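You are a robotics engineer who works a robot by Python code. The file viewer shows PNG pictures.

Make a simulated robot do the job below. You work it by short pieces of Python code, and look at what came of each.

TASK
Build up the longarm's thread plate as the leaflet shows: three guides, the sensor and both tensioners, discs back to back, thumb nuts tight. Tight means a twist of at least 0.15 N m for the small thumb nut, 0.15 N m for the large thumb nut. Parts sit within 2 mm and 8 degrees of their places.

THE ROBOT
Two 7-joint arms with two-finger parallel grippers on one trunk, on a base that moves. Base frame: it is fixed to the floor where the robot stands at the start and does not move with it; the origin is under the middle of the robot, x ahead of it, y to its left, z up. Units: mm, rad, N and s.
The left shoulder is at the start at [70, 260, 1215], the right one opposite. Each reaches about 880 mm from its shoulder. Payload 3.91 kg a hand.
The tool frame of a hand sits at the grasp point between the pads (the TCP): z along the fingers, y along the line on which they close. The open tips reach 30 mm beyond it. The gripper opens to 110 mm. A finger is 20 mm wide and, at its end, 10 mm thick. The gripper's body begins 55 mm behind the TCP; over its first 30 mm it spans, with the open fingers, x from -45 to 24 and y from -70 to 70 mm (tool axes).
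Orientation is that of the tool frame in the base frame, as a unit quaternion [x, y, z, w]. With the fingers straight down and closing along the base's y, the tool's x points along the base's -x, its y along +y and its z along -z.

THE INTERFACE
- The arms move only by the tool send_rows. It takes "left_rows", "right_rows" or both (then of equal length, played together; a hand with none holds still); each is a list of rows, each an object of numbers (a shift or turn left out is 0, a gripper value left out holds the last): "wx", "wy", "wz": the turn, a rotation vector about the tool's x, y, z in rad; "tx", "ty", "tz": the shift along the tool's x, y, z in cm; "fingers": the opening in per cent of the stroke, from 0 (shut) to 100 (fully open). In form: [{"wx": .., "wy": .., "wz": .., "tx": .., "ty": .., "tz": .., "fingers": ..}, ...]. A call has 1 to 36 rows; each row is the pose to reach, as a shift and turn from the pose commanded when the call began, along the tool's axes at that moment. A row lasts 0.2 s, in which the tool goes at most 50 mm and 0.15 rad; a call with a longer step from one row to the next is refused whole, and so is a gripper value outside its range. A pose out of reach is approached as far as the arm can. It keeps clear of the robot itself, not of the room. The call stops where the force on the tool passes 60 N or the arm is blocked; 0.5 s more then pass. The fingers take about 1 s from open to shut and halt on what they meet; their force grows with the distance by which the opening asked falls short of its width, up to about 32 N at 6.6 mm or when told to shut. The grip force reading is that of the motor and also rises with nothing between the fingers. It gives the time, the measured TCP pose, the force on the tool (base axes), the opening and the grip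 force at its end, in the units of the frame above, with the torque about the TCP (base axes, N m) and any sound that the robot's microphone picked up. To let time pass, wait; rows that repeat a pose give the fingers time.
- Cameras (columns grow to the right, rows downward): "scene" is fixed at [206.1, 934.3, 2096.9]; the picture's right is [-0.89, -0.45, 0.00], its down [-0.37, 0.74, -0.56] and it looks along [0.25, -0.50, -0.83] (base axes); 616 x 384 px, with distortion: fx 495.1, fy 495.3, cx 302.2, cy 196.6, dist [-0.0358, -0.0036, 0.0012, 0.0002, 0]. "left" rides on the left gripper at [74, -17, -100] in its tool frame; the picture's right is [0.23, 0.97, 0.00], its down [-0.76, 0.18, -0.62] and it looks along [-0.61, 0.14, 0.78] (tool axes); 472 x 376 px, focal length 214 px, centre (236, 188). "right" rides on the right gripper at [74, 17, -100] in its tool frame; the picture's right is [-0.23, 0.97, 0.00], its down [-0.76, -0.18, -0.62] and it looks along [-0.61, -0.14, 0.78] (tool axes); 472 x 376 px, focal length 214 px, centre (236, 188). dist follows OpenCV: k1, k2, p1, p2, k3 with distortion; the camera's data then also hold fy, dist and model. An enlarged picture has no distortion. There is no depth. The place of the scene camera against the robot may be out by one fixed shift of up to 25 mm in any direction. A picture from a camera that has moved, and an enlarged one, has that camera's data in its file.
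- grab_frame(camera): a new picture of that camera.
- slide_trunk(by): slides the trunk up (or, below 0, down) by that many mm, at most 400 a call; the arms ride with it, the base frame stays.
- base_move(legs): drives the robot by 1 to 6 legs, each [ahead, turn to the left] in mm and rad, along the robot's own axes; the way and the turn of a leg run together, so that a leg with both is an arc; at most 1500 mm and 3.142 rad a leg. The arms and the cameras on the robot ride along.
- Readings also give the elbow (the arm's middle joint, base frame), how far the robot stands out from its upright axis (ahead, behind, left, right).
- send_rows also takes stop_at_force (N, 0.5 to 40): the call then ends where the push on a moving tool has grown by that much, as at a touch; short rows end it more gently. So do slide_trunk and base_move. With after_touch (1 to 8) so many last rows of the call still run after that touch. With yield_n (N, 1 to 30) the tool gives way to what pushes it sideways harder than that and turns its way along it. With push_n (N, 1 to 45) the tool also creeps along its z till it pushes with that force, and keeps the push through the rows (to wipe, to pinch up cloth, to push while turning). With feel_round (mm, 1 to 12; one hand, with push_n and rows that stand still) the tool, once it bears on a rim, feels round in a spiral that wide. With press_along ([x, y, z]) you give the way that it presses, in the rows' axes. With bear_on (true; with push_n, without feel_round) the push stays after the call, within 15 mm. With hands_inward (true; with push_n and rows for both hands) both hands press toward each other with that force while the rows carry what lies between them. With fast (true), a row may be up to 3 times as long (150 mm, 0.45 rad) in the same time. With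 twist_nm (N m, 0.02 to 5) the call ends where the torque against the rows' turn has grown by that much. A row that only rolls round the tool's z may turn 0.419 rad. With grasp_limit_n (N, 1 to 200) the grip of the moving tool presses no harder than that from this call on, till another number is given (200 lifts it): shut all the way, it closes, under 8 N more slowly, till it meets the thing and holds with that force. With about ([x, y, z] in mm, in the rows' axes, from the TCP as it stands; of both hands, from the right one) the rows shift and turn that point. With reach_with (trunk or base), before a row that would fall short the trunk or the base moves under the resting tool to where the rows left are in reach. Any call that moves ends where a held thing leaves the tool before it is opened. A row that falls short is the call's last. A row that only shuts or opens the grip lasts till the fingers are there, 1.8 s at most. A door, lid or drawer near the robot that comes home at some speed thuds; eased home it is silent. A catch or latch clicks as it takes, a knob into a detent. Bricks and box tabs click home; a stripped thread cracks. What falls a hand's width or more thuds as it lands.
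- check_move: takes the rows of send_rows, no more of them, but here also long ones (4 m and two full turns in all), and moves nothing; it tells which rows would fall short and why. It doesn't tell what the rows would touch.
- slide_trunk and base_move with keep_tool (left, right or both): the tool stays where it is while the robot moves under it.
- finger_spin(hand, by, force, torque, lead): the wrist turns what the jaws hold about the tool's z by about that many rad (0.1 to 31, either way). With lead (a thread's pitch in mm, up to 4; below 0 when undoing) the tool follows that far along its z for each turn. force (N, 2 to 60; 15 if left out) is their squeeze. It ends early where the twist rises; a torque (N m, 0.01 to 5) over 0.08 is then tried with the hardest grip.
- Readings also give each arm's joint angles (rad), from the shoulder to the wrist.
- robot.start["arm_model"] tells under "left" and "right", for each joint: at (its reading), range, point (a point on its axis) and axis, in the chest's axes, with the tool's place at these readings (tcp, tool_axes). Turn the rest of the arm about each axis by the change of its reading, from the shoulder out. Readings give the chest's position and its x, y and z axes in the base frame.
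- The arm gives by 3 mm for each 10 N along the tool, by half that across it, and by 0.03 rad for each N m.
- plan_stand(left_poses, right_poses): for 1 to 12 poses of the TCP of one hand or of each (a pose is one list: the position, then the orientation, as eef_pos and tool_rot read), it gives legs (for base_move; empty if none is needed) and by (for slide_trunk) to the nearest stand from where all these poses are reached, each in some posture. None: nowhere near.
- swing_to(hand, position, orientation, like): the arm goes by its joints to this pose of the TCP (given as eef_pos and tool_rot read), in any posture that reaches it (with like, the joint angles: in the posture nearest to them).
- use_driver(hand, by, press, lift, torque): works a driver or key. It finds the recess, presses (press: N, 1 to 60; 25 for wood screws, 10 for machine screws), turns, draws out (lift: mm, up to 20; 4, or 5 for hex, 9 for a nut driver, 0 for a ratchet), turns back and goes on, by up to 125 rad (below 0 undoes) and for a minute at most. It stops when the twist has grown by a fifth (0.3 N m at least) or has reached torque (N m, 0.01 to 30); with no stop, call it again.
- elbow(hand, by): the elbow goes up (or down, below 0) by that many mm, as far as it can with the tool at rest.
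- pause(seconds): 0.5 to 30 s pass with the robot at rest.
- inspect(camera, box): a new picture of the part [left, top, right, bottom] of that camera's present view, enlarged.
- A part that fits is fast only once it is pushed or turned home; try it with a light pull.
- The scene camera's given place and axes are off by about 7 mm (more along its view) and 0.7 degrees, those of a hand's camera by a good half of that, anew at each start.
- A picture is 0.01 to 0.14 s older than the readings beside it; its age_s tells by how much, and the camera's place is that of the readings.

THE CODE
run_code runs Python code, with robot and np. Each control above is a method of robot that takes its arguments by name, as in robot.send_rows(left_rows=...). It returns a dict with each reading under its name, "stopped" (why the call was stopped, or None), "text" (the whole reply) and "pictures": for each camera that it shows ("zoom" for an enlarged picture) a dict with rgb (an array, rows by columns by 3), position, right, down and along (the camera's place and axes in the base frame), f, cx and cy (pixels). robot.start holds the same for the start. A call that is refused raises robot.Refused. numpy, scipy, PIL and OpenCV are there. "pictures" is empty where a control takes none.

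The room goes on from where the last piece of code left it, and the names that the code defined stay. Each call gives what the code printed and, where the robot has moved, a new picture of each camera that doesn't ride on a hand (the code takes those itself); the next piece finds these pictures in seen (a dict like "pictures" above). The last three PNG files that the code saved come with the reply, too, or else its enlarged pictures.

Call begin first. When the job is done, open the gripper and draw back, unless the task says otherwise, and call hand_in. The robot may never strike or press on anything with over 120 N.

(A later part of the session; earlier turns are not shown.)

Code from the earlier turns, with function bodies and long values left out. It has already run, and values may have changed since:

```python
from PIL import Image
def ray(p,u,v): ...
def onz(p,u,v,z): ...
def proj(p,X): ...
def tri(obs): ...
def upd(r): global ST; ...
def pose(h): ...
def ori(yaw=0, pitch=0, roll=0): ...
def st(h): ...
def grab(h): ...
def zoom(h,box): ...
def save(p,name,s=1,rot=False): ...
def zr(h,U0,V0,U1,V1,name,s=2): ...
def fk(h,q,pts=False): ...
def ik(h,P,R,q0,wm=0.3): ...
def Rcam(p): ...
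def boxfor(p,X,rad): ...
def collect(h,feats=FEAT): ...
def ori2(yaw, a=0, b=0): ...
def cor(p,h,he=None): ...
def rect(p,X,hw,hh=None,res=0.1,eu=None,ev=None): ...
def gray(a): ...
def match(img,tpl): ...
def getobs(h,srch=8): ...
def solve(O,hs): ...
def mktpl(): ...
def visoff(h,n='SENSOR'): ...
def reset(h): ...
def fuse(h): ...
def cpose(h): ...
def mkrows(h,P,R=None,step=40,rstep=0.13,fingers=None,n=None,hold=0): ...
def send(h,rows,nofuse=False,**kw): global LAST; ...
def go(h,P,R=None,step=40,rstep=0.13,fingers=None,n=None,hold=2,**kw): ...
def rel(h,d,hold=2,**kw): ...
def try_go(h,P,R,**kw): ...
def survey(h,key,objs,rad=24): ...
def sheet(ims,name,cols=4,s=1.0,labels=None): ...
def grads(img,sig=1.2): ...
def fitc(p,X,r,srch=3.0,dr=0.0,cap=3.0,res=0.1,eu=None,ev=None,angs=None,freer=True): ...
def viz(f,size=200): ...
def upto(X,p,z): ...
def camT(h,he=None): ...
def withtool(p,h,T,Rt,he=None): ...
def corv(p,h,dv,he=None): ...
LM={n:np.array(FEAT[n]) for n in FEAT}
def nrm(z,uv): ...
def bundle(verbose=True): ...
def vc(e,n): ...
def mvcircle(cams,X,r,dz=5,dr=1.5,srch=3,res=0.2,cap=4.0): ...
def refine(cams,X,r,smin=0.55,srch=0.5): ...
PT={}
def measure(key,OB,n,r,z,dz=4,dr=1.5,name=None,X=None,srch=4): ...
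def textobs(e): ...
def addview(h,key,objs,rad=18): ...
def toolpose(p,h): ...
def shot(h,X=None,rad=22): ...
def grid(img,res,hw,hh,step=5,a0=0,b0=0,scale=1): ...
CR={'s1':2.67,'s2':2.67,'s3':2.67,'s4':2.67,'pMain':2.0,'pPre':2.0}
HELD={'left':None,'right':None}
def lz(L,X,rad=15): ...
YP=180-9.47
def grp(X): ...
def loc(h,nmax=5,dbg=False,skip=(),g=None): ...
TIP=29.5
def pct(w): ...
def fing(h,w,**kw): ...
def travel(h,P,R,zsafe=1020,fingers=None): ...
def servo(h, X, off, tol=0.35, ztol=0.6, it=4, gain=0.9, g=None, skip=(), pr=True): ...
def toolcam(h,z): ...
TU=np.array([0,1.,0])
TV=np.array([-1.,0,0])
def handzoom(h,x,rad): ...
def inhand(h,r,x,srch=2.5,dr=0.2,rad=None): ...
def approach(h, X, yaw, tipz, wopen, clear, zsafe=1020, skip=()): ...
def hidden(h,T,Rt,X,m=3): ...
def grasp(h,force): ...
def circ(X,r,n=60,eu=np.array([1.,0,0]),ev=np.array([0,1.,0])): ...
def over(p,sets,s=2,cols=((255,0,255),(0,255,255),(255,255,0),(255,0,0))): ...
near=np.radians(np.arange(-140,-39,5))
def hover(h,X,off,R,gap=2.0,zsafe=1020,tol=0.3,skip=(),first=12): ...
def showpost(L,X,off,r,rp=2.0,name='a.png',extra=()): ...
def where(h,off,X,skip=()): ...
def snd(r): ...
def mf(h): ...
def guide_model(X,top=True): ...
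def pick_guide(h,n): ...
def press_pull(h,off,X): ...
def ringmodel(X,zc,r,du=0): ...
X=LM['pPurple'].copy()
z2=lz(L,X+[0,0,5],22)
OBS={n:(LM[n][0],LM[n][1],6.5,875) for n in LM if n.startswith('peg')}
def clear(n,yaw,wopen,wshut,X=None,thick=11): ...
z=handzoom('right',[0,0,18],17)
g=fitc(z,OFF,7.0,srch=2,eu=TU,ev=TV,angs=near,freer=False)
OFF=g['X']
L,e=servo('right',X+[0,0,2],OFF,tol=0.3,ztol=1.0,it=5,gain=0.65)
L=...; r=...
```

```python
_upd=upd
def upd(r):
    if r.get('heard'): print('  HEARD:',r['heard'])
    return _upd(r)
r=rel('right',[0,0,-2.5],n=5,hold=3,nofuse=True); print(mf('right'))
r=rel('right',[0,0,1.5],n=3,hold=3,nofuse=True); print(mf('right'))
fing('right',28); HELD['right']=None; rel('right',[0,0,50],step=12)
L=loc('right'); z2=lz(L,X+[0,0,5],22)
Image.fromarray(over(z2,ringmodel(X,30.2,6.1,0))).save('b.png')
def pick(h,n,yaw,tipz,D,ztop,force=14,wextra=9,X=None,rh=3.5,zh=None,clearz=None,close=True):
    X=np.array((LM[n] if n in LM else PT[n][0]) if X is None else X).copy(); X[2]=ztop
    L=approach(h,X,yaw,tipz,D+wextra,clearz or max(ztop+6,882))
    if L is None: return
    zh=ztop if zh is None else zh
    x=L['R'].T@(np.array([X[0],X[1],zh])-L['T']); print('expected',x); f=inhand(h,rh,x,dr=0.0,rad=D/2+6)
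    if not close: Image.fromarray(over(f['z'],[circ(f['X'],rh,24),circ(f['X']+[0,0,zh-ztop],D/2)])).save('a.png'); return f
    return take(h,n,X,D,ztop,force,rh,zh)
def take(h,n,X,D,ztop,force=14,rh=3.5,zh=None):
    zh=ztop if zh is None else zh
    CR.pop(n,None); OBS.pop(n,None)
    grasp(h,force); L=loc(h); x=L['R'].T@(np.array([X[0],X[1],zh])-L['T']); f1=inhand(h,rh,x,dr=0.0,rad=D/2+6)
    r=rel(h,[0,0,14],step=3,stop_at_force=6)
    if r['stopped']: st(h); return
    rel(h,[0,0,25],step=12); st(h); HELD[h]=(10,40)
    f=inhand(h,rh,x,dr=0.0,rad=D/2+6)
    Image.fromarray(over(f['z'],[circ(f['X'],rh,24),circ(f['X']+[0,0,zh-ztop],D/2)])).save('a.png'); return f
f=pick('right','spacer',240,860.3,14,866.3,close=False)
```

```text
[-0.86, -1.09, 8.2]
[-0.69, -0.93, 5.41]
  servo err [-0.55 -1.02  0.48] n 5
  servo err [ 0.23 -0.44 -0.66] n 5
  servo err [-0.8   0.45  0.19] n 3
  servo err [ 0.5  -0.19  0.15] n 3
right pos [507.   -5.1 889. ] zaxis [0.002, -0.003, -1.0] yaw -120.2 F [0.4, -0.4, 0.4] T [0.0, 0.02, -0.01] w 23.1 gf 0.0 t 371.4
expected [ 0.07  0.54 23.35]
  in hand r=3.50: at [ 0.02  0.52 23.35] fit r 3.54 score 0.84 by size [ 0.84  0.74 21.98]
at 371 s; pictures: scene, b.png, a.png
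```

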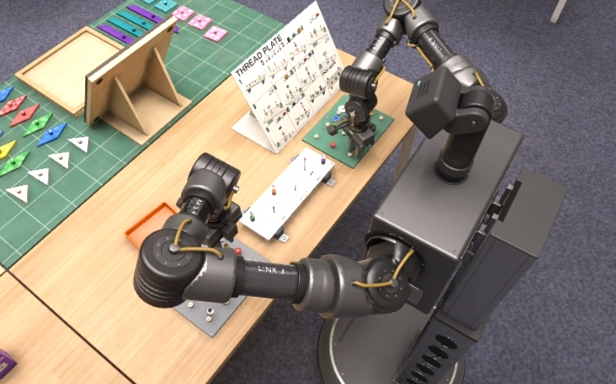

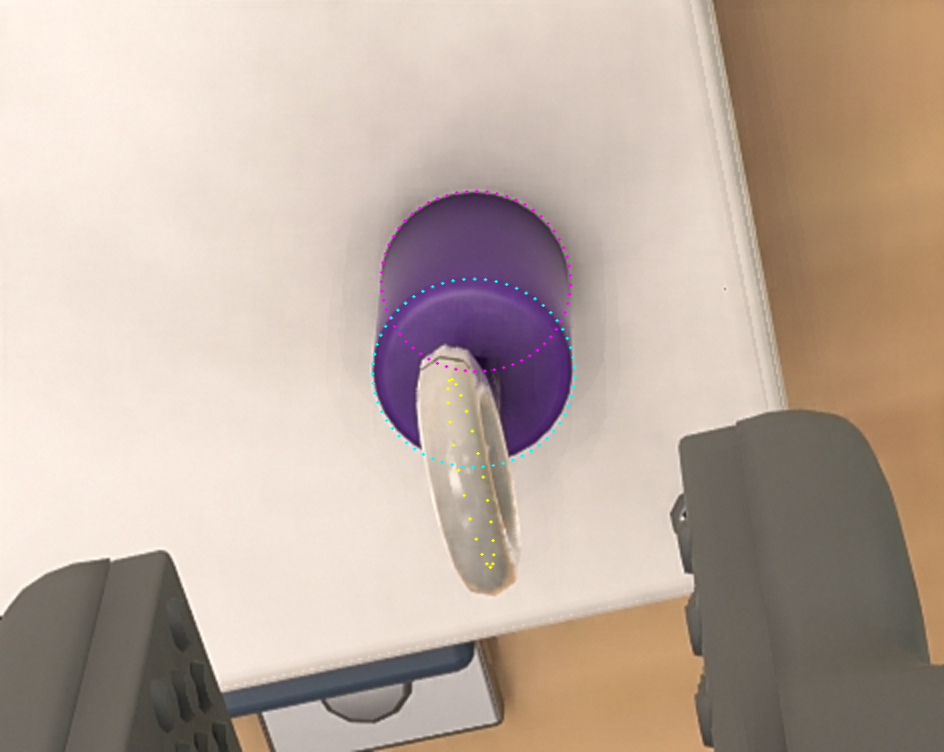

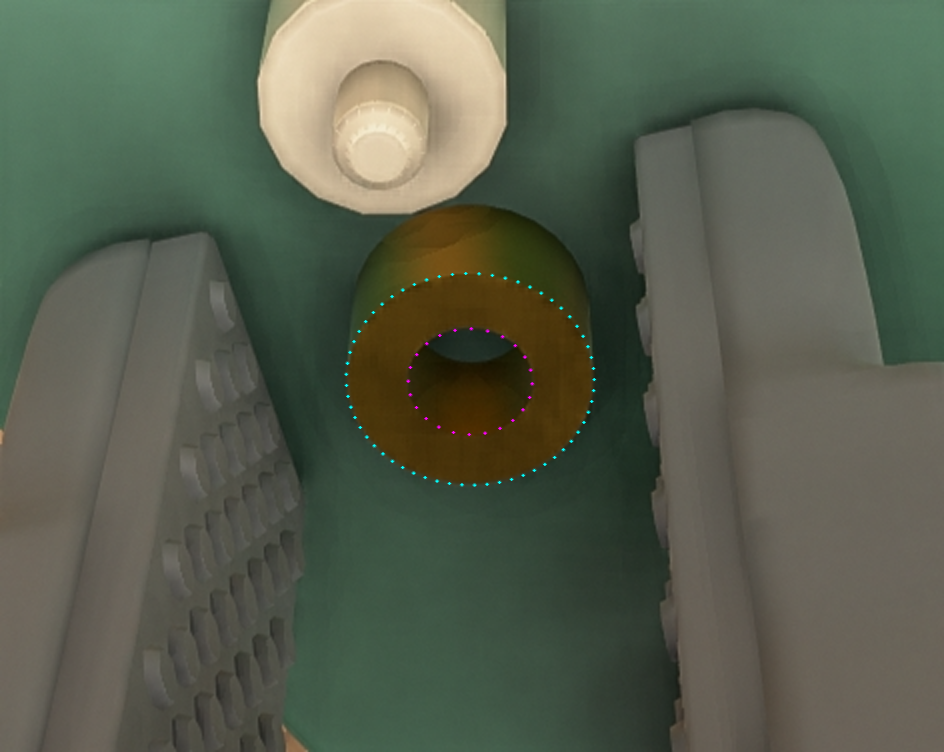

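```python
f=take('right','spacer',LM['spacer'],14,866.3); FS=f
X=LM['pGreen']
L=approach('left',[X[0],X[1],904],YP,891.5,28,915)
grasp('left',25); HELD['left']=(-15,33); L=loc('left'); OFFg=L['R'].T@(np.array([X[0],X[1],888.4])-L['T']); print(OFFg)
for i in range(6):
    r=rel('left',[0,0,0.4],n=1,hold=4,nofuse=True); print(mf('left')); L,B=where('left',OFFg,X)
    if mf('left')[2]<-1.6: break
r=rel('left',[0,0,-0.4*(i+1)-1],n=2,hold=3,nofuse=True); print(mf('left'))
```

```text
right pos [506.3  -4.7 888.9] zaxis [0.002, -0.003, -1.0] yaw -120.2 F [-0.1, -0.8, -0.9] T [0.05, -0.01, -0.01] w 12.9 gf 9.8 t 373.4
  in hand r=3.50: at [-0.17 -0.11 23.08] fit r 3.53 score 0.92 by size [ 0.52  0.08 21.94]
right pos [506.   -6.  930.2] zaxis [0.002, 0.001, -1.0] yaw -120.1 F [-1.0, 0.7, 0.3] T [-0.01, 0.0, -0.01] w 12.9 gf 9.7 t 376.9
  in hand r=3.50: at [-0.15 -0.09 23.08] fit r 3.60 score 0.95 by size [ 2.01  0.5  19.53]
  servo err [ 1.31  0.59 -0.81] n 2
  servo err [0.47 0.11 0.14] n 2
  loc left [('s4', 0.0)] dv [ 0.14  0.04 -0.05  0.   -0.01 -0.  ]
  servo err [-0.58  0.24 -0.43] n 1
  loc left [('s4', 0.01)] dv [ 0.02  0.27  0.    0.02 -0.    0.01]
  servo err [-0.62  0.29  1.32] n 1
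  loc left [('s4', 0.01)] dv [ 0.19  0.48 -0.05  0.03 -0.01  0.02]
  servo err [-0.12  0.18 -0.69] n 1
left pos [661.6 364.7 921.6] zaxis [0.002, -0.0, -1.0] yaw 170.7 F [0.2, 0.7, 0.6] T [0.01, 0.01, 0.03] w 28.0 gf 0.0 t 385.7
left pos [662.7 365.3 921.8] zaxis [0.0, 0.006, -1.0] yaw 170.8 F [-0.7, 0.1, -0.3] T [0.05, 0.02, -0.02] w 12.7 gf 23.4 t 387.7
  loc left [('s4', 0.01)] dv [-0.16  0.23  0.07  0.02  0.01  0.02]
[-0.16  0.4  32.98]
[-0.33, 0.45, 0.49]
  loc left [('s4', 0.01)] dv [-0.16  0.24  0.07  0.02  0.01  0.02]
  foot at z 888.40, off axis [-0.  0.] n 1
[-0.74, 0.21, -0.42]
  loc left [('s4', 0.01)] dv [-0.15  0.23  0.06  0.02  0.01  0.02]
  foot at z 888.43, off axis [0.04 0.  ] n 1
[-1.62, -0.05, -3.02]
  loc left [('s4', 0.01)] dv [-0.17  0.22  0.07  0.02  0.01  0.02]
  foot at z 888.48, off axis [0.07 0.  ] n 1
[-0.52, 0.35, 0.92]
at 395 s; pictures: scene, a.png
```

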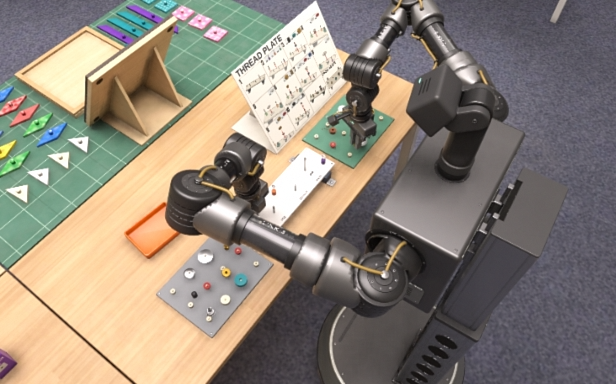

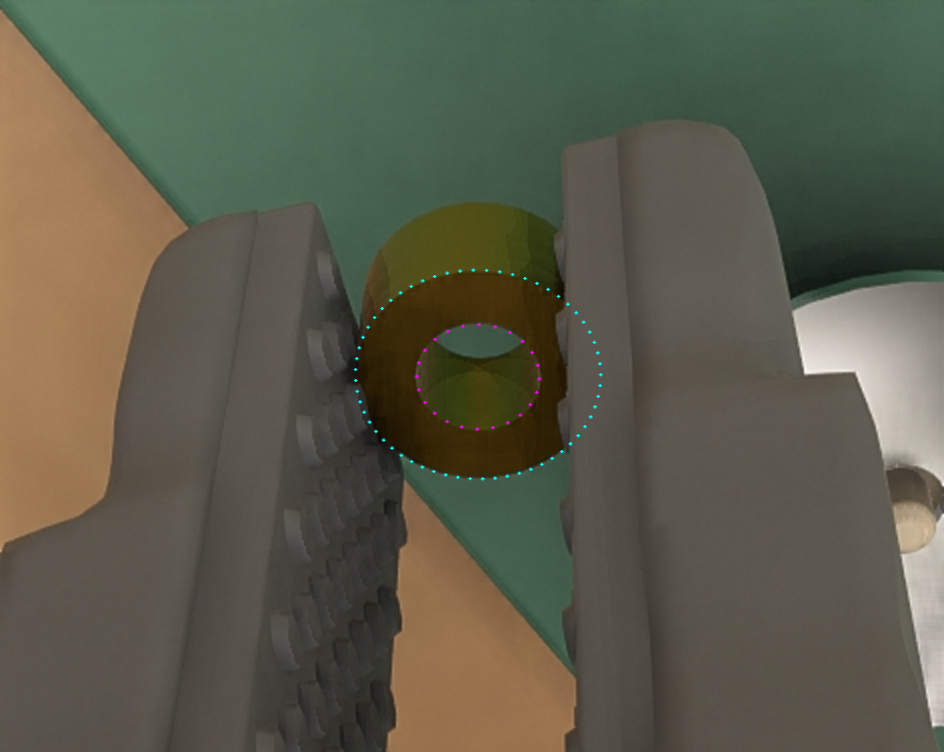

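```python
fing('left',28); HELD['left']=None; rel('left',[0,0,50],step=12); travel('left',[610,530,1020],ori(165))
def slide(h,X,off,zseat,r,e,F=5,extra=1.0,skip=(),name='b.png'):
    # from the hover 2 mm over the post: enter, check, then go down to the seat
    rr=rel(h,[0,0,-7+e[2]],step=1.5,hold=2,stop_at_force=F,nofuse=True); print(' entered',mf(h)); L,B=where(h,off,X,skip)
    if not rr['stopped'] and B[2]-zseat>1:
        d=X-B; dz=zseat-B[2]
        if dz<-5: rr=rel(h,[d[0]*.5,d[1]*.5,dz+3],step=3,hold=2,stop_at_force=F,nofuse=True); print(' near',mf(h)); L,B=where(h,off,X,skip)
        if not rr['stopped']: rr=rel(h,[0,0,zseat-B[2]-extra],step=0.8,hold=3,stop_at_force=F,nofuse=True); print(' seated',mf(h)); L,B=where(h,off,X,skip)
    z=lz(L,B+[0,0,6],max(18,r+6)); Image.fromarray(over(z,[circ(B,r),circ(X,2,24)])).save(name)
    return L,B
X=LM['pSens'].copy(); X[2]=916.6; OFF=FS['X']+[0,0,8]
L,e=hover('right',X,OFF,ori(YP)); showpost(L,X,OFF,7,1.55)
if np.hypot(*e[:2])<0.6: L,B=slide('right',X,OFF,888.4,7,e)
```

```text
servo err [ 0.54 -0.19  0.64] n 5
  servo err [-0.01 -0.04 -0.04] n 5
  servo err [-0.42 -0.08 -0.75] n 5
  servo err [-0.31 -0.16 -0.76] n 5
  servo err [0.43 0.14 0.43] n 5
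  servo err [0.37 0.11 0.41] n 5
  servo err [-0.77 -0.4  -0.47] n 5
at 411 s; pictures: scene, a.png
```

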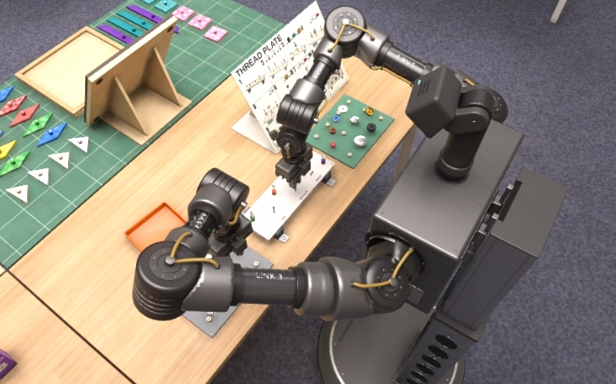

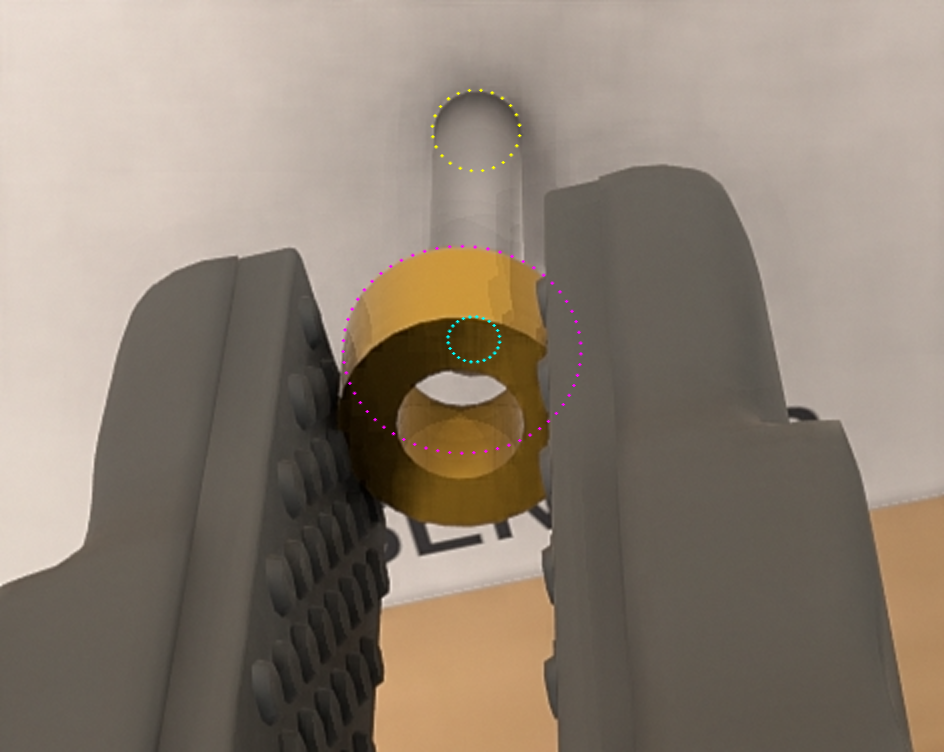

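```python
def enter(h,e,depth=7,F=5):
    p,R=cpose(h); rows=[]; n=int(np.ceil((depth-e[2])/1.2))
    for i in list(range(1,n+1))+[n]*2:
        d=R.inv().apply([e[0]*0.6,e[1]*0.6,(-depth+e[2])*i/n]); rows.append(dict(tx=float(d[0]/10),ty=float(d[1]/10),tz=float(d[2]/10)))
    return send(h,rows,stop_at_force=F,nofuse=True)
def slide(h,X,off,zseat,r,e,F=5,extra=1.0,skip=(),name='b.png'):
    rr=enter(h,e,7,F); print(' entered',mf(h)); L,B=where(h,off,X,skip)
    if not rr['stopped'] and B[2]-zseat>0.5:
        d=X-B; dz=zseat-B[2]
        if dz<-5: rr=rel(h,[d[0]*.5,d[1]*.5,dz+3],step=3,hold=2,stop_at_force=F,nofuse=True); print(' near',mf(h)); L,B=where(h,off,X,skip)
        if not rr['stopped']: rr=rel(h,[0,0,zseat-B[2]-extra],step=0.8,hold=3,stop_at_force=F,nofuse=True); print(' seated',mf(h)); L,B=where(h,off,X,skip)
    z=lz(L,B+[0,0,6],max(18,r+6)); Image.fromarray(over(z,[circ(B,r),circ(X,2,24)])).save(name)
    return L,B
hover.__defaults__=(2.0,1020,0.5,(),12)
L,B=slide('right',X,OFF,888.4,7,e)
```

```text
entered [0.09, -0.19, 0.32]
  foot at z 910.89, off axis [0.36 0.33] n 5
 near [-0.05, -0.06, -0.02]
  foot at z 892.13, off axis [-0.39  0.44] n 5
 seated [0.05, 0.24, 1.22]
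  foot at z 888.32, off axis [-0.22 -0.09] n 5
at 417 s; pictures: scene, b.png
```

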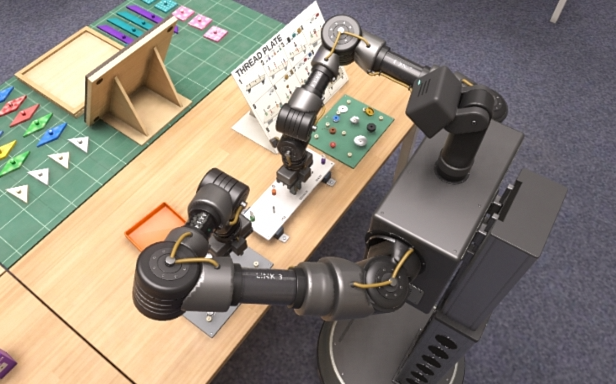

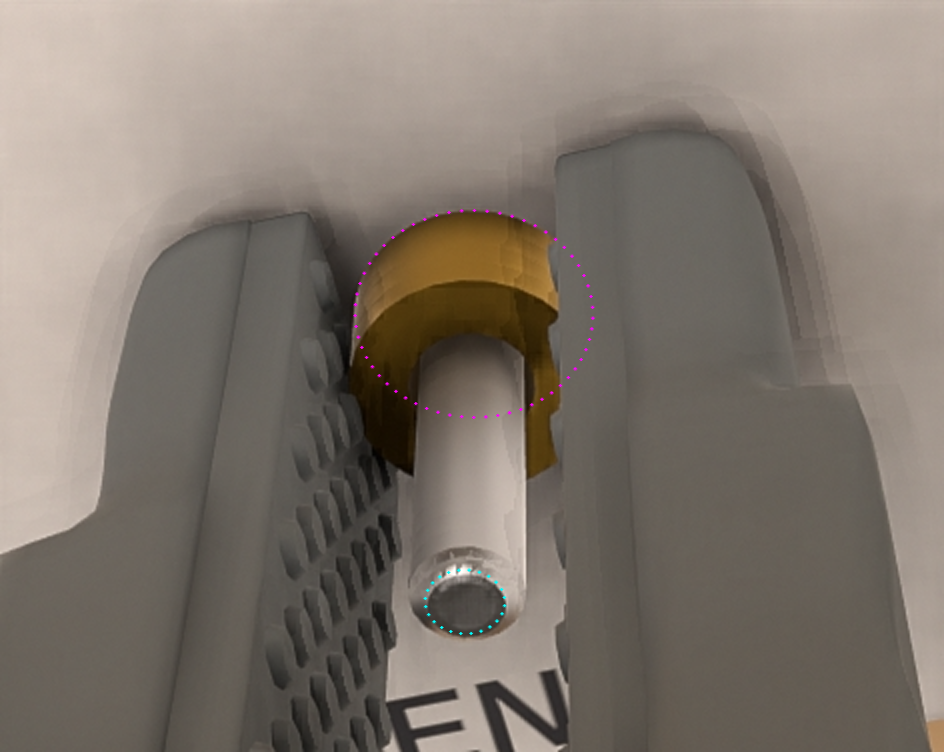

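```python
def release(h,w,up=None):
    fing(h,w); HELD[h]=None; p,R=cpose(h); go(h,[p[0],p[1],up or 1000],R,step=12,hold=1)
release('right',26); travel('right',[570,-40,1030],ori(YP))
f=pick('left','teal',165,867.0,34,878.36,clearz=886)
```

```text
servo err [-1.14 -0.9   1.26] n 5
  servo err [ 0.06 -0.07 -0.04] n 5
  servo err [ 1.41 -0.32  0.24] n 4
  servo err [0.88 0.74 0.18] n 5
  servo err [ 0.29 -0.55  0.4 ] n 4
left pos [601.9 537.  896. ] zaxis [0.0, 0.0, -1.0] yaw 164.9 F [0.0, -0.6, 1.3] T [-0.02, 0.01, 0.0] w 43.1 gf 0.0 t 428.1
expected [ 0.42  0.48 17.74]
  in hand r=3.50: at [ 0.43  0.47 17.74] fit r 3.56 score 0.99 by size [ 1.76  0.11 15.67]
left pos [602.6 535.6 896.5] zaxis [0.0, 0.0, -1.0] yaw 164.9 F [-0.7, -0.4, 0.5] T [-0.02, 0.02, -0.01] w 33.0 gf 12.1 t 429.9
  in hand r=3.50: at [ 0.02  0.26 18.49] fit r 3.56 score 0.98 by size [ 1.32 -0.08 16.46]
left pos [604.9 537.  935.7] zaxis [0.0, 0.0, -1.0] yaw 164.9 F [0.3, -1.0, -0.5] T [0.02, 0.02, 0.02] w 33.0 gf 11.5 t 432.6
  in hand r=3.50: at [ 0.    0.26 18.49] fit r 3.57 score 0.98 by size [ 1.44 -0.12 16.24]
at 433 s; pictures: scene, a.png
```

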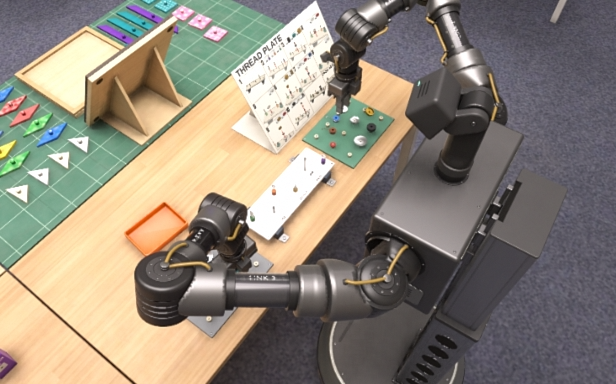

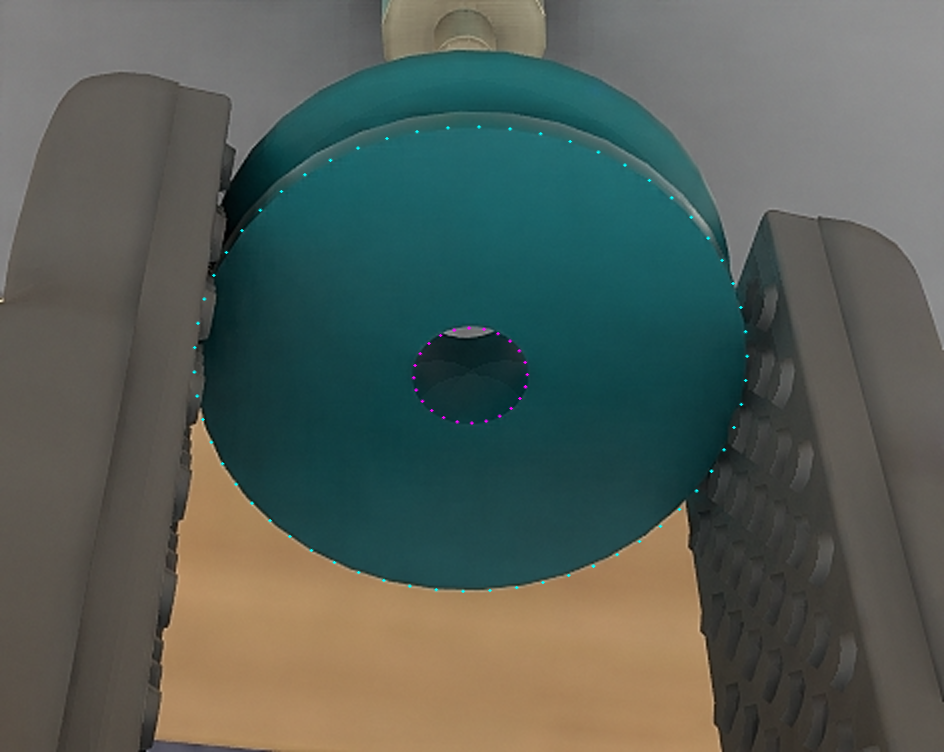

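```python
X=LM['pSens'].copy(); X[2]=916.6; OFF=f['X']+[0,0,10]
L,e=hover('left',X,OFF,ori(YP)); showpost(L,X,OFF,17,1.55)
if np.hypot(*e[:2])<0.95: L,B=slide('left',X,OFF,896.4,17,e)
```

```text
servo err [ 1.55 -0.49 -0.82] n 5
  servo err [-0.04  0.17 -0.84] n 5
  servo err [-0.18 -0.04  0.4 ] n 5
  servo err [-1.37 -0.1  -0.71] n 5
  servo err [-0.4   0.22  0.47] n 5
 entered [-0.15, 0.49, 0.07]
  foot at z 912.13, off axis [-0.77 -0.53] n 5
 near [-0.15, 0.44, -0.19]
  foot at z 899.17, off axis [-0.12 -0.51] n 3
 seated [0.32, 0.11, 2.07]
  foot at z 896.12, off axis [-0.04 -0.09] n 3
at 446 s; pictures: scene, a.png, b.png
```

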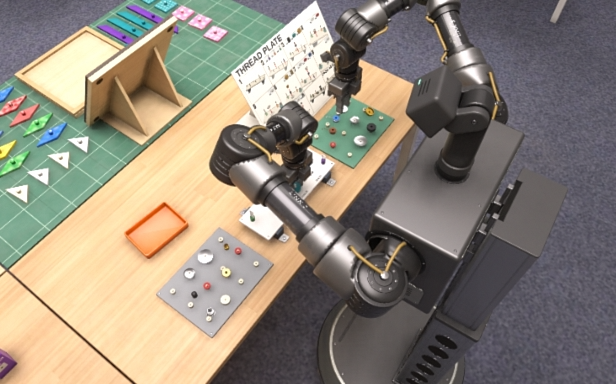

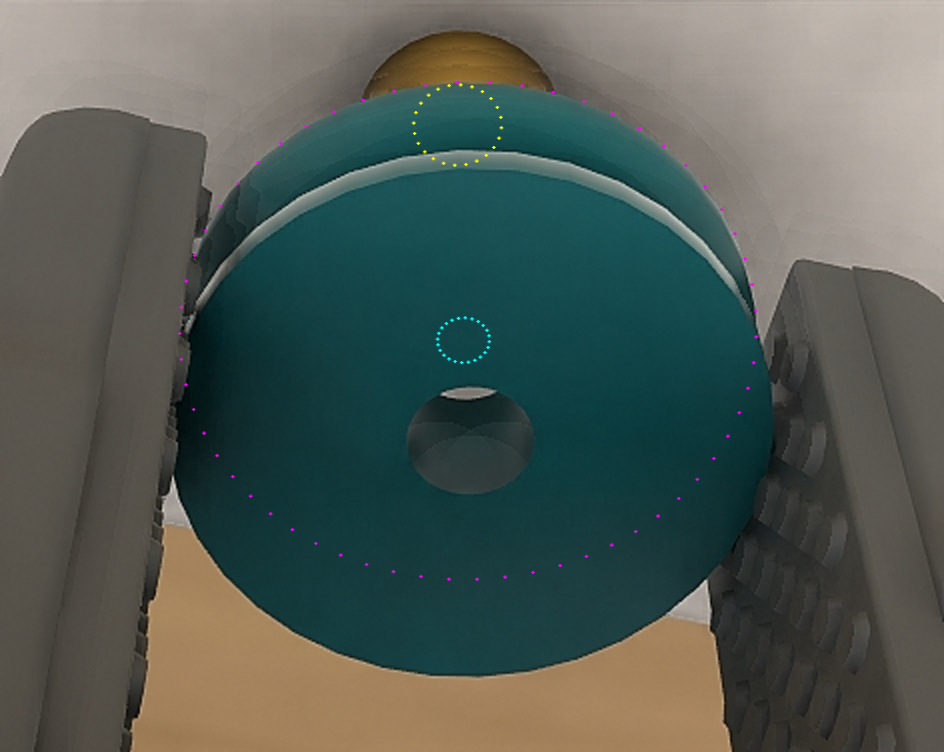

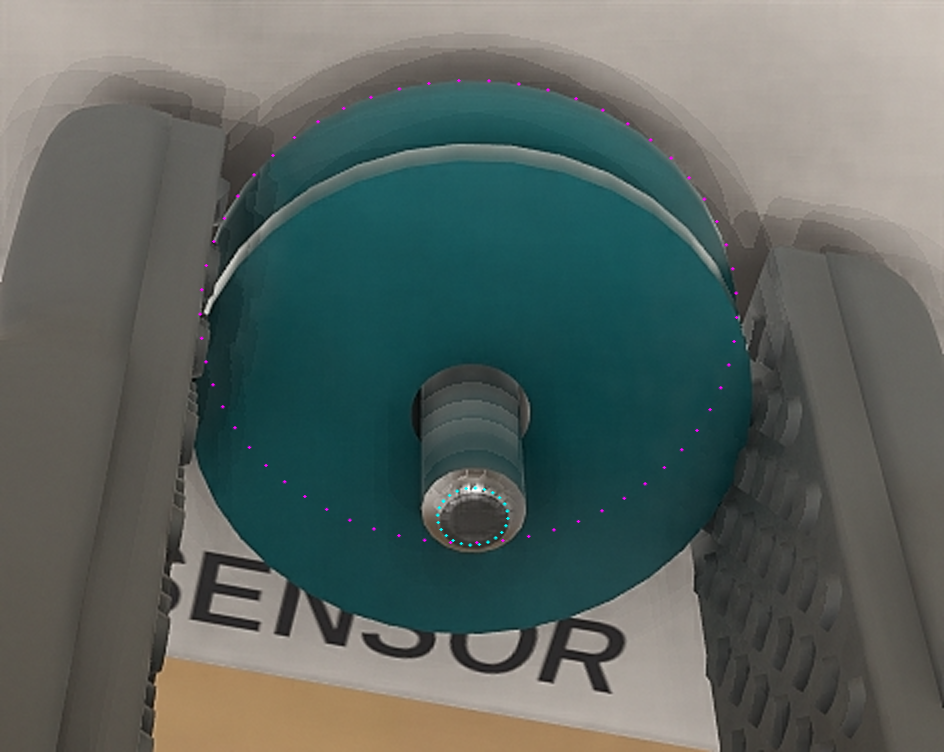

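```python
release('left',44)
print([(y,clear('cap',y,24,14)) for y in (250,260,265,270,275)])
f=pick('left','cap',265,861.3,14,874.25,force=25,rh=4.15)
```

```text
[(250, (7.8, 'pegD')), (260, (10.3, 'pegD')), (265, (11.2, 'pegD')), (270, (12.0, 'pegD')), (275, (12.6, 'pegD'))]
  servo err [-0.91  0.64 -1.01] n 3
  servo err [ 0.73 -0.08 -1.03] n 3
  servo err [ 0.17 -0.27  0.33] n 3
  servo err [ 0.48  0.02 -0.02] n 3
left pos [694.4 623.6 891.4] zaxis [0.002, 0.004, -1.0] yaw -94.9 F [-0.2, 0.5, 0.2] T [-0.02, 0.0, 0.03] w 23.2 gf 0.1 t 457.7
expected [ 0.1   0.5  16.57]
  in hand r=4.15: at [ 0.11  0.56 16.57] fit r 4.20 score 0.99 by size [ 1.09  0.3  15.06]
left pos [694.7 623.7 891.2] zaxis [0.002, 0.004, -1.0] yaw -94.9 F [0.1, 0.2, 1.0] T [0.02, 0.01, 0.01] w 13.9 gf 22.9 t 459.1
  in hand r=4.15: at [-0.12  0.31 16.5 ] fit r 4.24 score 0.97 by size [ 1.5  -0.12 14.01]
left pos [694.4 624.5 928.3] zaxis [0.003, 0.003, -1.0] yaw -94.9 F [0.0, 0.1, -0.4] T [-0.02, 0.0, 0.02] w 13.9 gf 23.1 t 461.9
  in hand r=4.15: at [-0.06  0.25 16.5 ] fit r 4.19 score 0.96 by size [ 0.67  0.05 15.37]
at 462 s; pictures: scene, a.png
```

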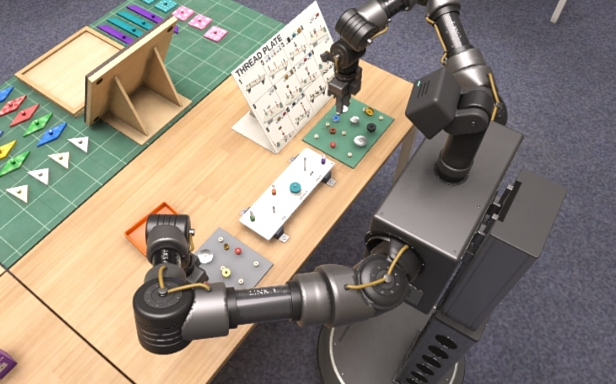

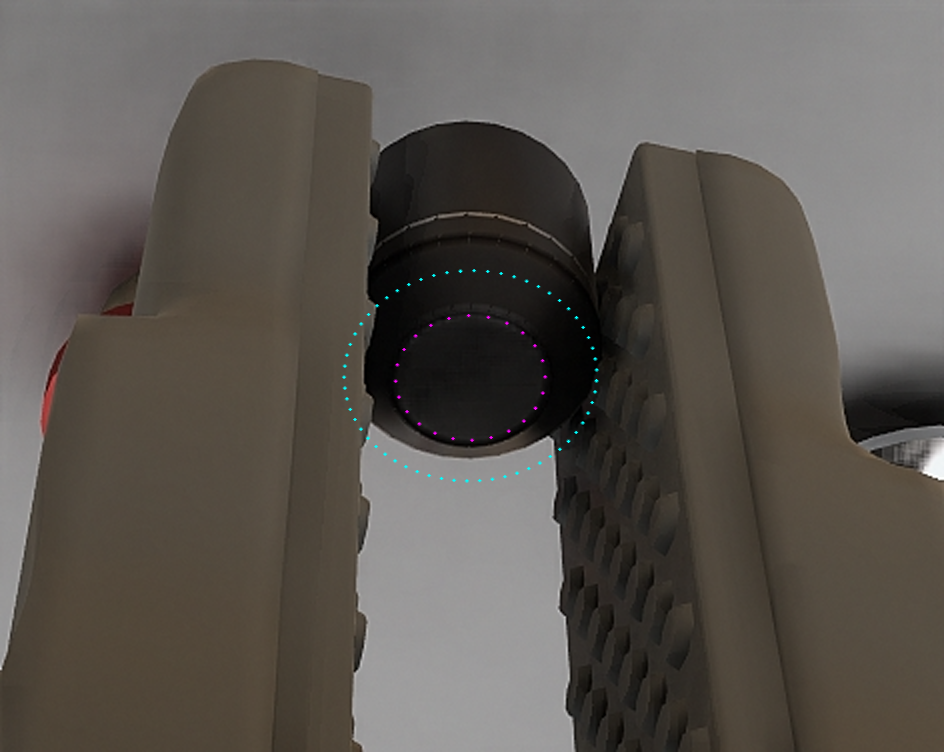

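```python
OFF=f['X']+[0,0,15.9]
g=fitc(f['z'],OFF,7.5,srch=2,eu=TU,ev=TV,angs=near,freer=False); print('foot arc',g['X'],g['s'])
L,e=hover('left',X,OFF,ori(YP),tol=0.35); showpost(L,X,OFF,7.5,1.55)
if np.hypot(*e[:2])<0.7:
    r=enter('left',e,13.5,8); print(mf('left')); L,B=where('left',OFF,X); showpost(L,X,OFF,7.5,1.55,'b.png')
```

```text
foot arc [-0.18  0.21 32.4 ] 1.0
  servo err [ 0.64 -0.38 -0.43] n 5
  servo err [ 1.3   0.21 -1.24] n 5
  servo err [ 0.24 -0.34  0.49] n 5
  servo err [ 0.28 -0.17  0.64] n 5
[-2.35, -0.5, 0.81]
  foot at z 906.50, off axis [ 0.24 -0.05] n 5
at 473 s; pictures: scene, a.png, b.png
```

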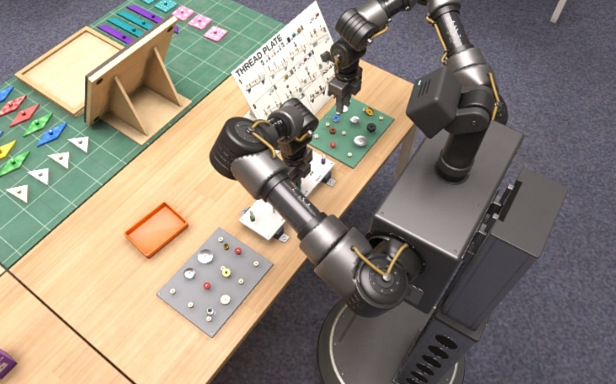

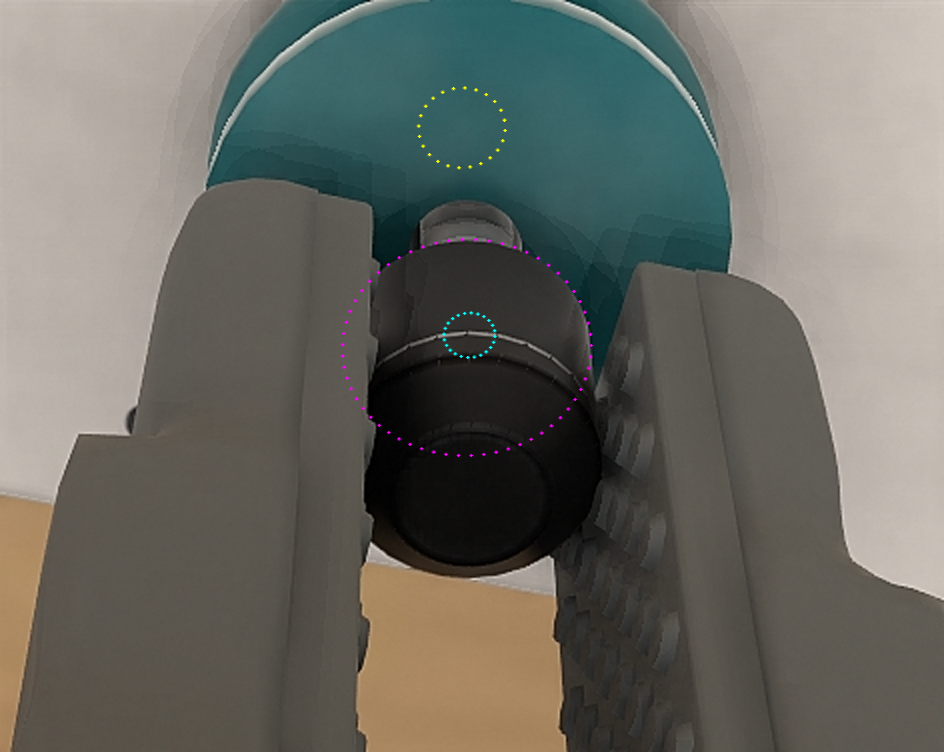

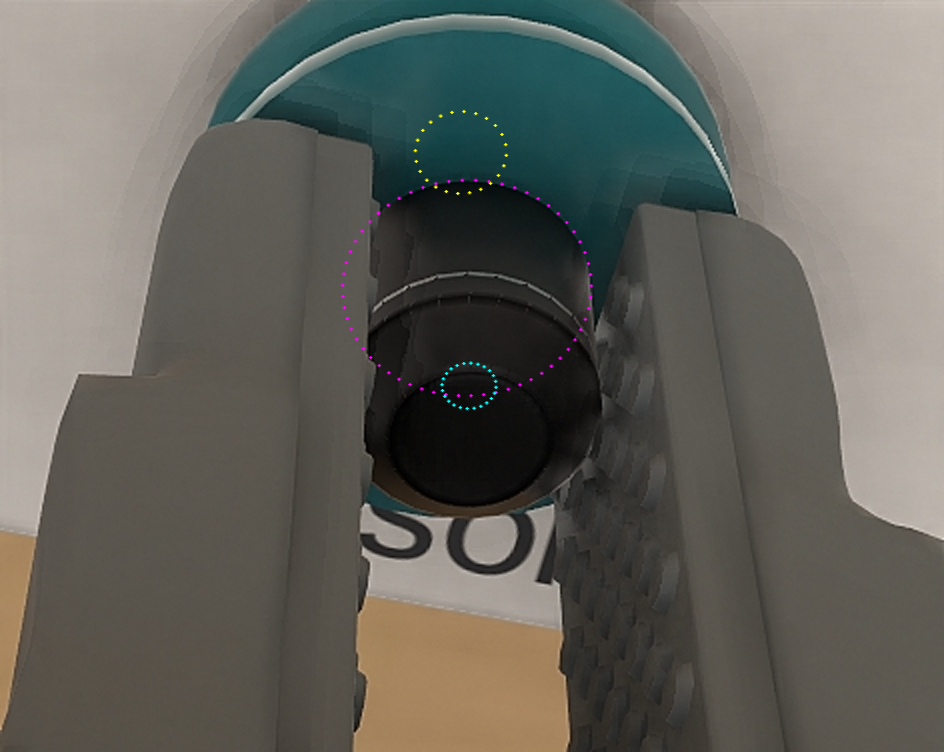

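```python
for i in range(6):
    r=rel('left',[-0.1,0,-1],n=2,hold=3,nofuse=True); print(mf('left')); L,B=where('left',OFF,X)
    if r.get('heard') or mf('left')[2]>14: break
showpost(L,X,OFF,7.5,1.55,'b.png')
```

```text
[-0.96, -0.16, 1.84]
  foot at z 905.89, off axis [ 0.14 -0.1 ] n 5
[-0.62, 0.41, 5.8]
  foot at z 905.86, off axis [ 0.11 -0.16] n 5
[-0.45, 0.58, 7.56]
  foot at z 905.85, off axis [ 0.1  -0.22] n 5
  HEARD: snap
[-0.5, 1.09, 9.86]
  foot at z 905.89, off axis [ 0.09 -0.26] n 5
at 478 s; pictures: scene, b.png
```

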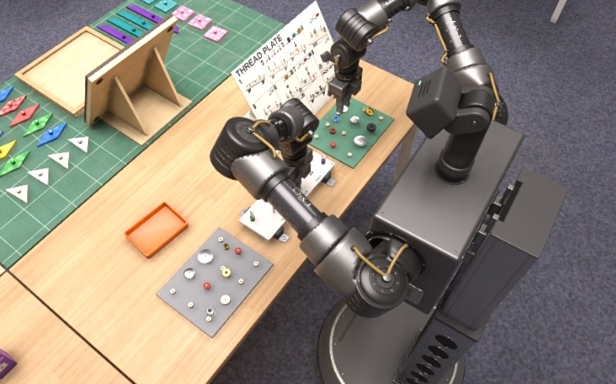

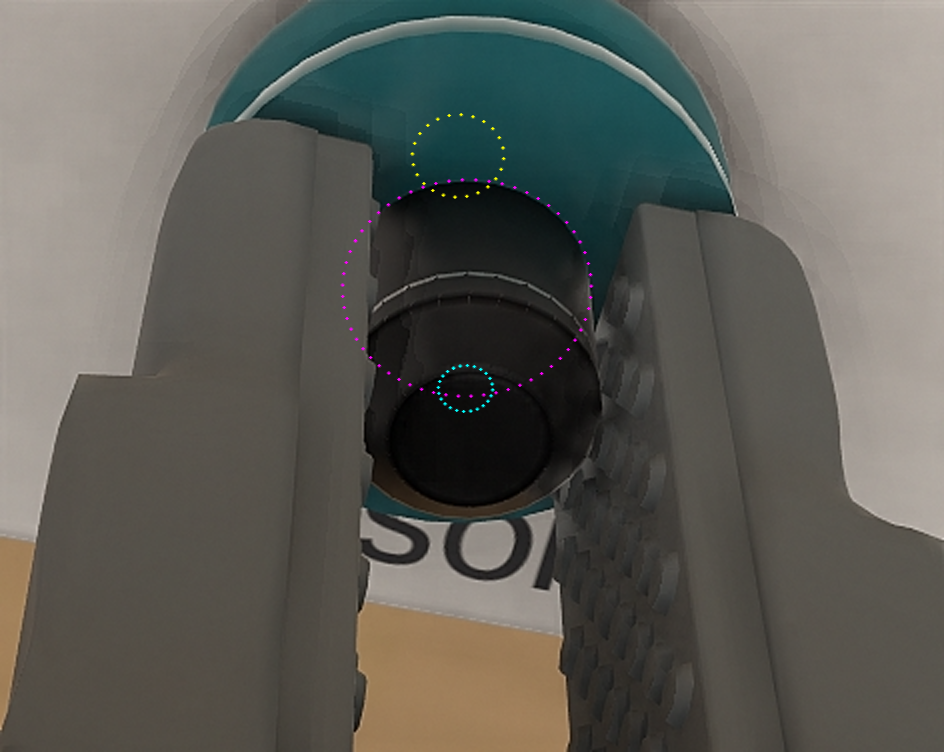

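```python
r=rel('left',[0,0,2.5],n=3,hold=3,nofuse=True); print(mf('left'))
release('left',27)
L=loc('left'); z=lz(L,X+[0,0,-8],24); Image.fromarray(over(z,[circ([X[0],X[1],922.2],4.15,24),circ([X[0],X[1],906.3],17)])).save('b.png')
f=pick('left','felt1',175,867.8,19,871.85,force=12)
```

```text
[-1.02, 0.92, 5.19]
  servo err [ 0.52 -0.57  0.24] n 4
  servo err [ 0.15 -0.74 -0.34] n 4
  servo err [-0.16 -0.79 -0.15] n 4
  servo err [-0.81  0.19 -0.44] n 4
  servo err [ 0.02  0.69 -0.54] n 4
  servo err [ 0.36 -0.23 -0.37] n 4
left pos [655.9 461.2 896.9] zaxis [-0.0, -0.002, -1.0] yaw 174.7 F [0.2, -0.4, 0.0] T [-0.01, 0.0, -0.03] w 28.0 gf 0.0 t 490.4
expected [ 0.38  0.2  25.82]
  in hand r=3.50: at [ 0.45  0.21 25.82] fit r 3.49 score 0.93 by size [ 0.29  0.25 26.08]
left pos [656.1 461.2 896.6] zaxis [-0.002, -0.002, -1.0] yaw 175.1 F [-0.1, 0.5, 0.3] T [0.01, 0.0, -0.03] w 18.1 gf 9.4 t 492.6
  in hand r=3.50: at [-0.19  0.2  25.57] fit r 3.56 score 0.91 by size [ 1.12 -0.14 23.41]
left pos [654.9 461.5 935.4] zaxis [-0.0, -0.002, -1.0] yaw 175.1 F [0.6, 0.3, 0.4] T [-0.01, 0.0, 0.0] w 18.1 gf 9.6 t 496.1
  in hand r=3.50: at [-0.18  0.2  25.57] fit r 3.57 score 0.95 by size [ 1.35 -0.21 23.04]
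at 496 s; pictures: scene, b.png, a.png
```

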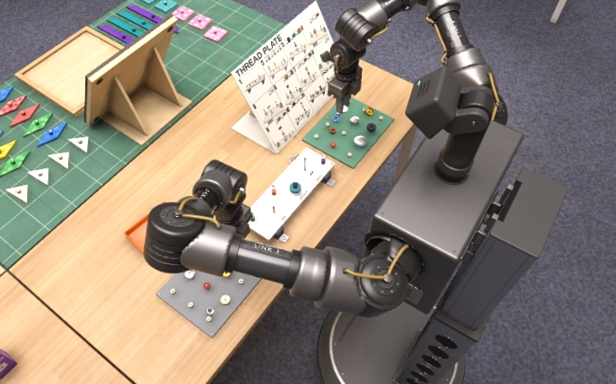

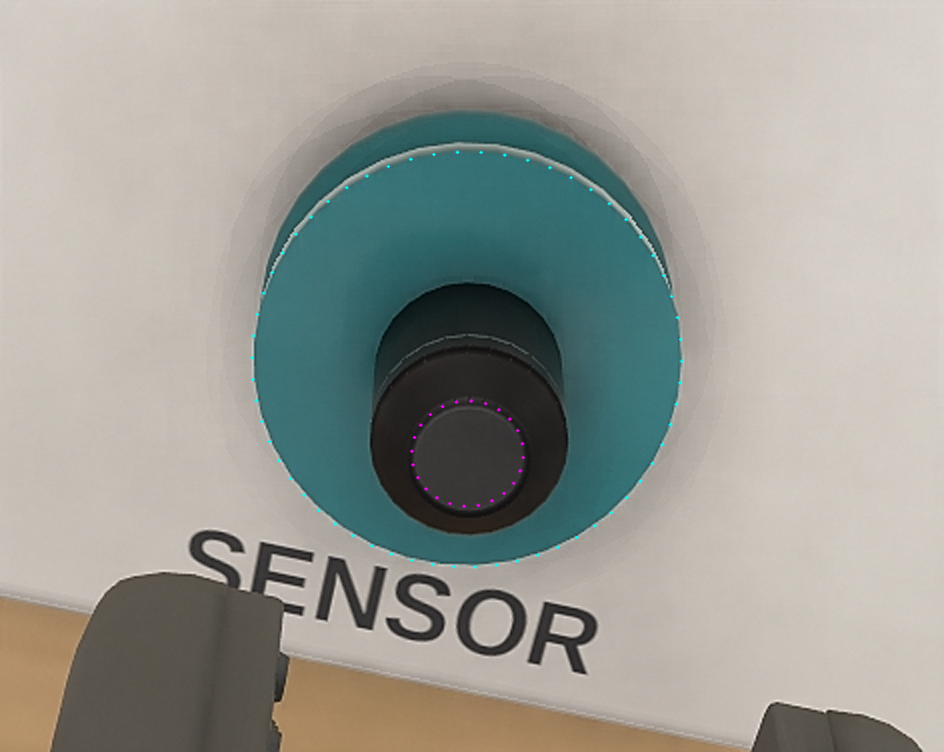

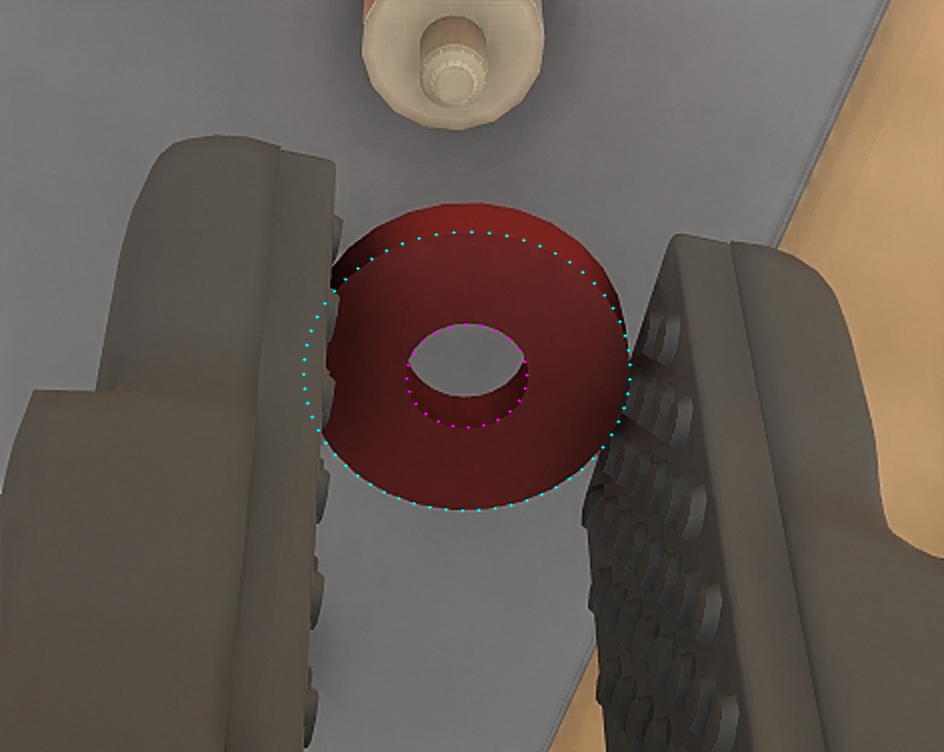

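```python
X=LM['pPre'].copy(); OFF=f['X']+[0,0,3.5]
L,e=hover('left',X,OFF,ori(YP),skip=('pPre',)); showpost(L,X,OFF,9.5,2.0)
if np.hypot(*e[:2])<0.95: L,B=slide('left',X,OFF,889.0,9.5,e,extra=0.3,skip=('pPre',))
```

```text
servo err [-0.33 -0.39 -0.68] n 4
  servo err [-0.3   0.62  0.35] n 3
  servo err [0.07 0.61 0.29] n 4
  servo err [-0.02  0.08 -0.19] n 4
 entered [-0.15, -0.01, 0.14]
  foot at z 916.82, off axis [-0.62 -0.46] n 3
 near [0.01, -0.22, -0.15]
  foot at z 893.38, off axis [0.17 0.58] n 3
 seated [-0.37, 0.12, 0.66]
  foot at z 889.34, off axis [0.36 0.34] n 3
at 512 s; pictures: scene, a.png, b.png
```

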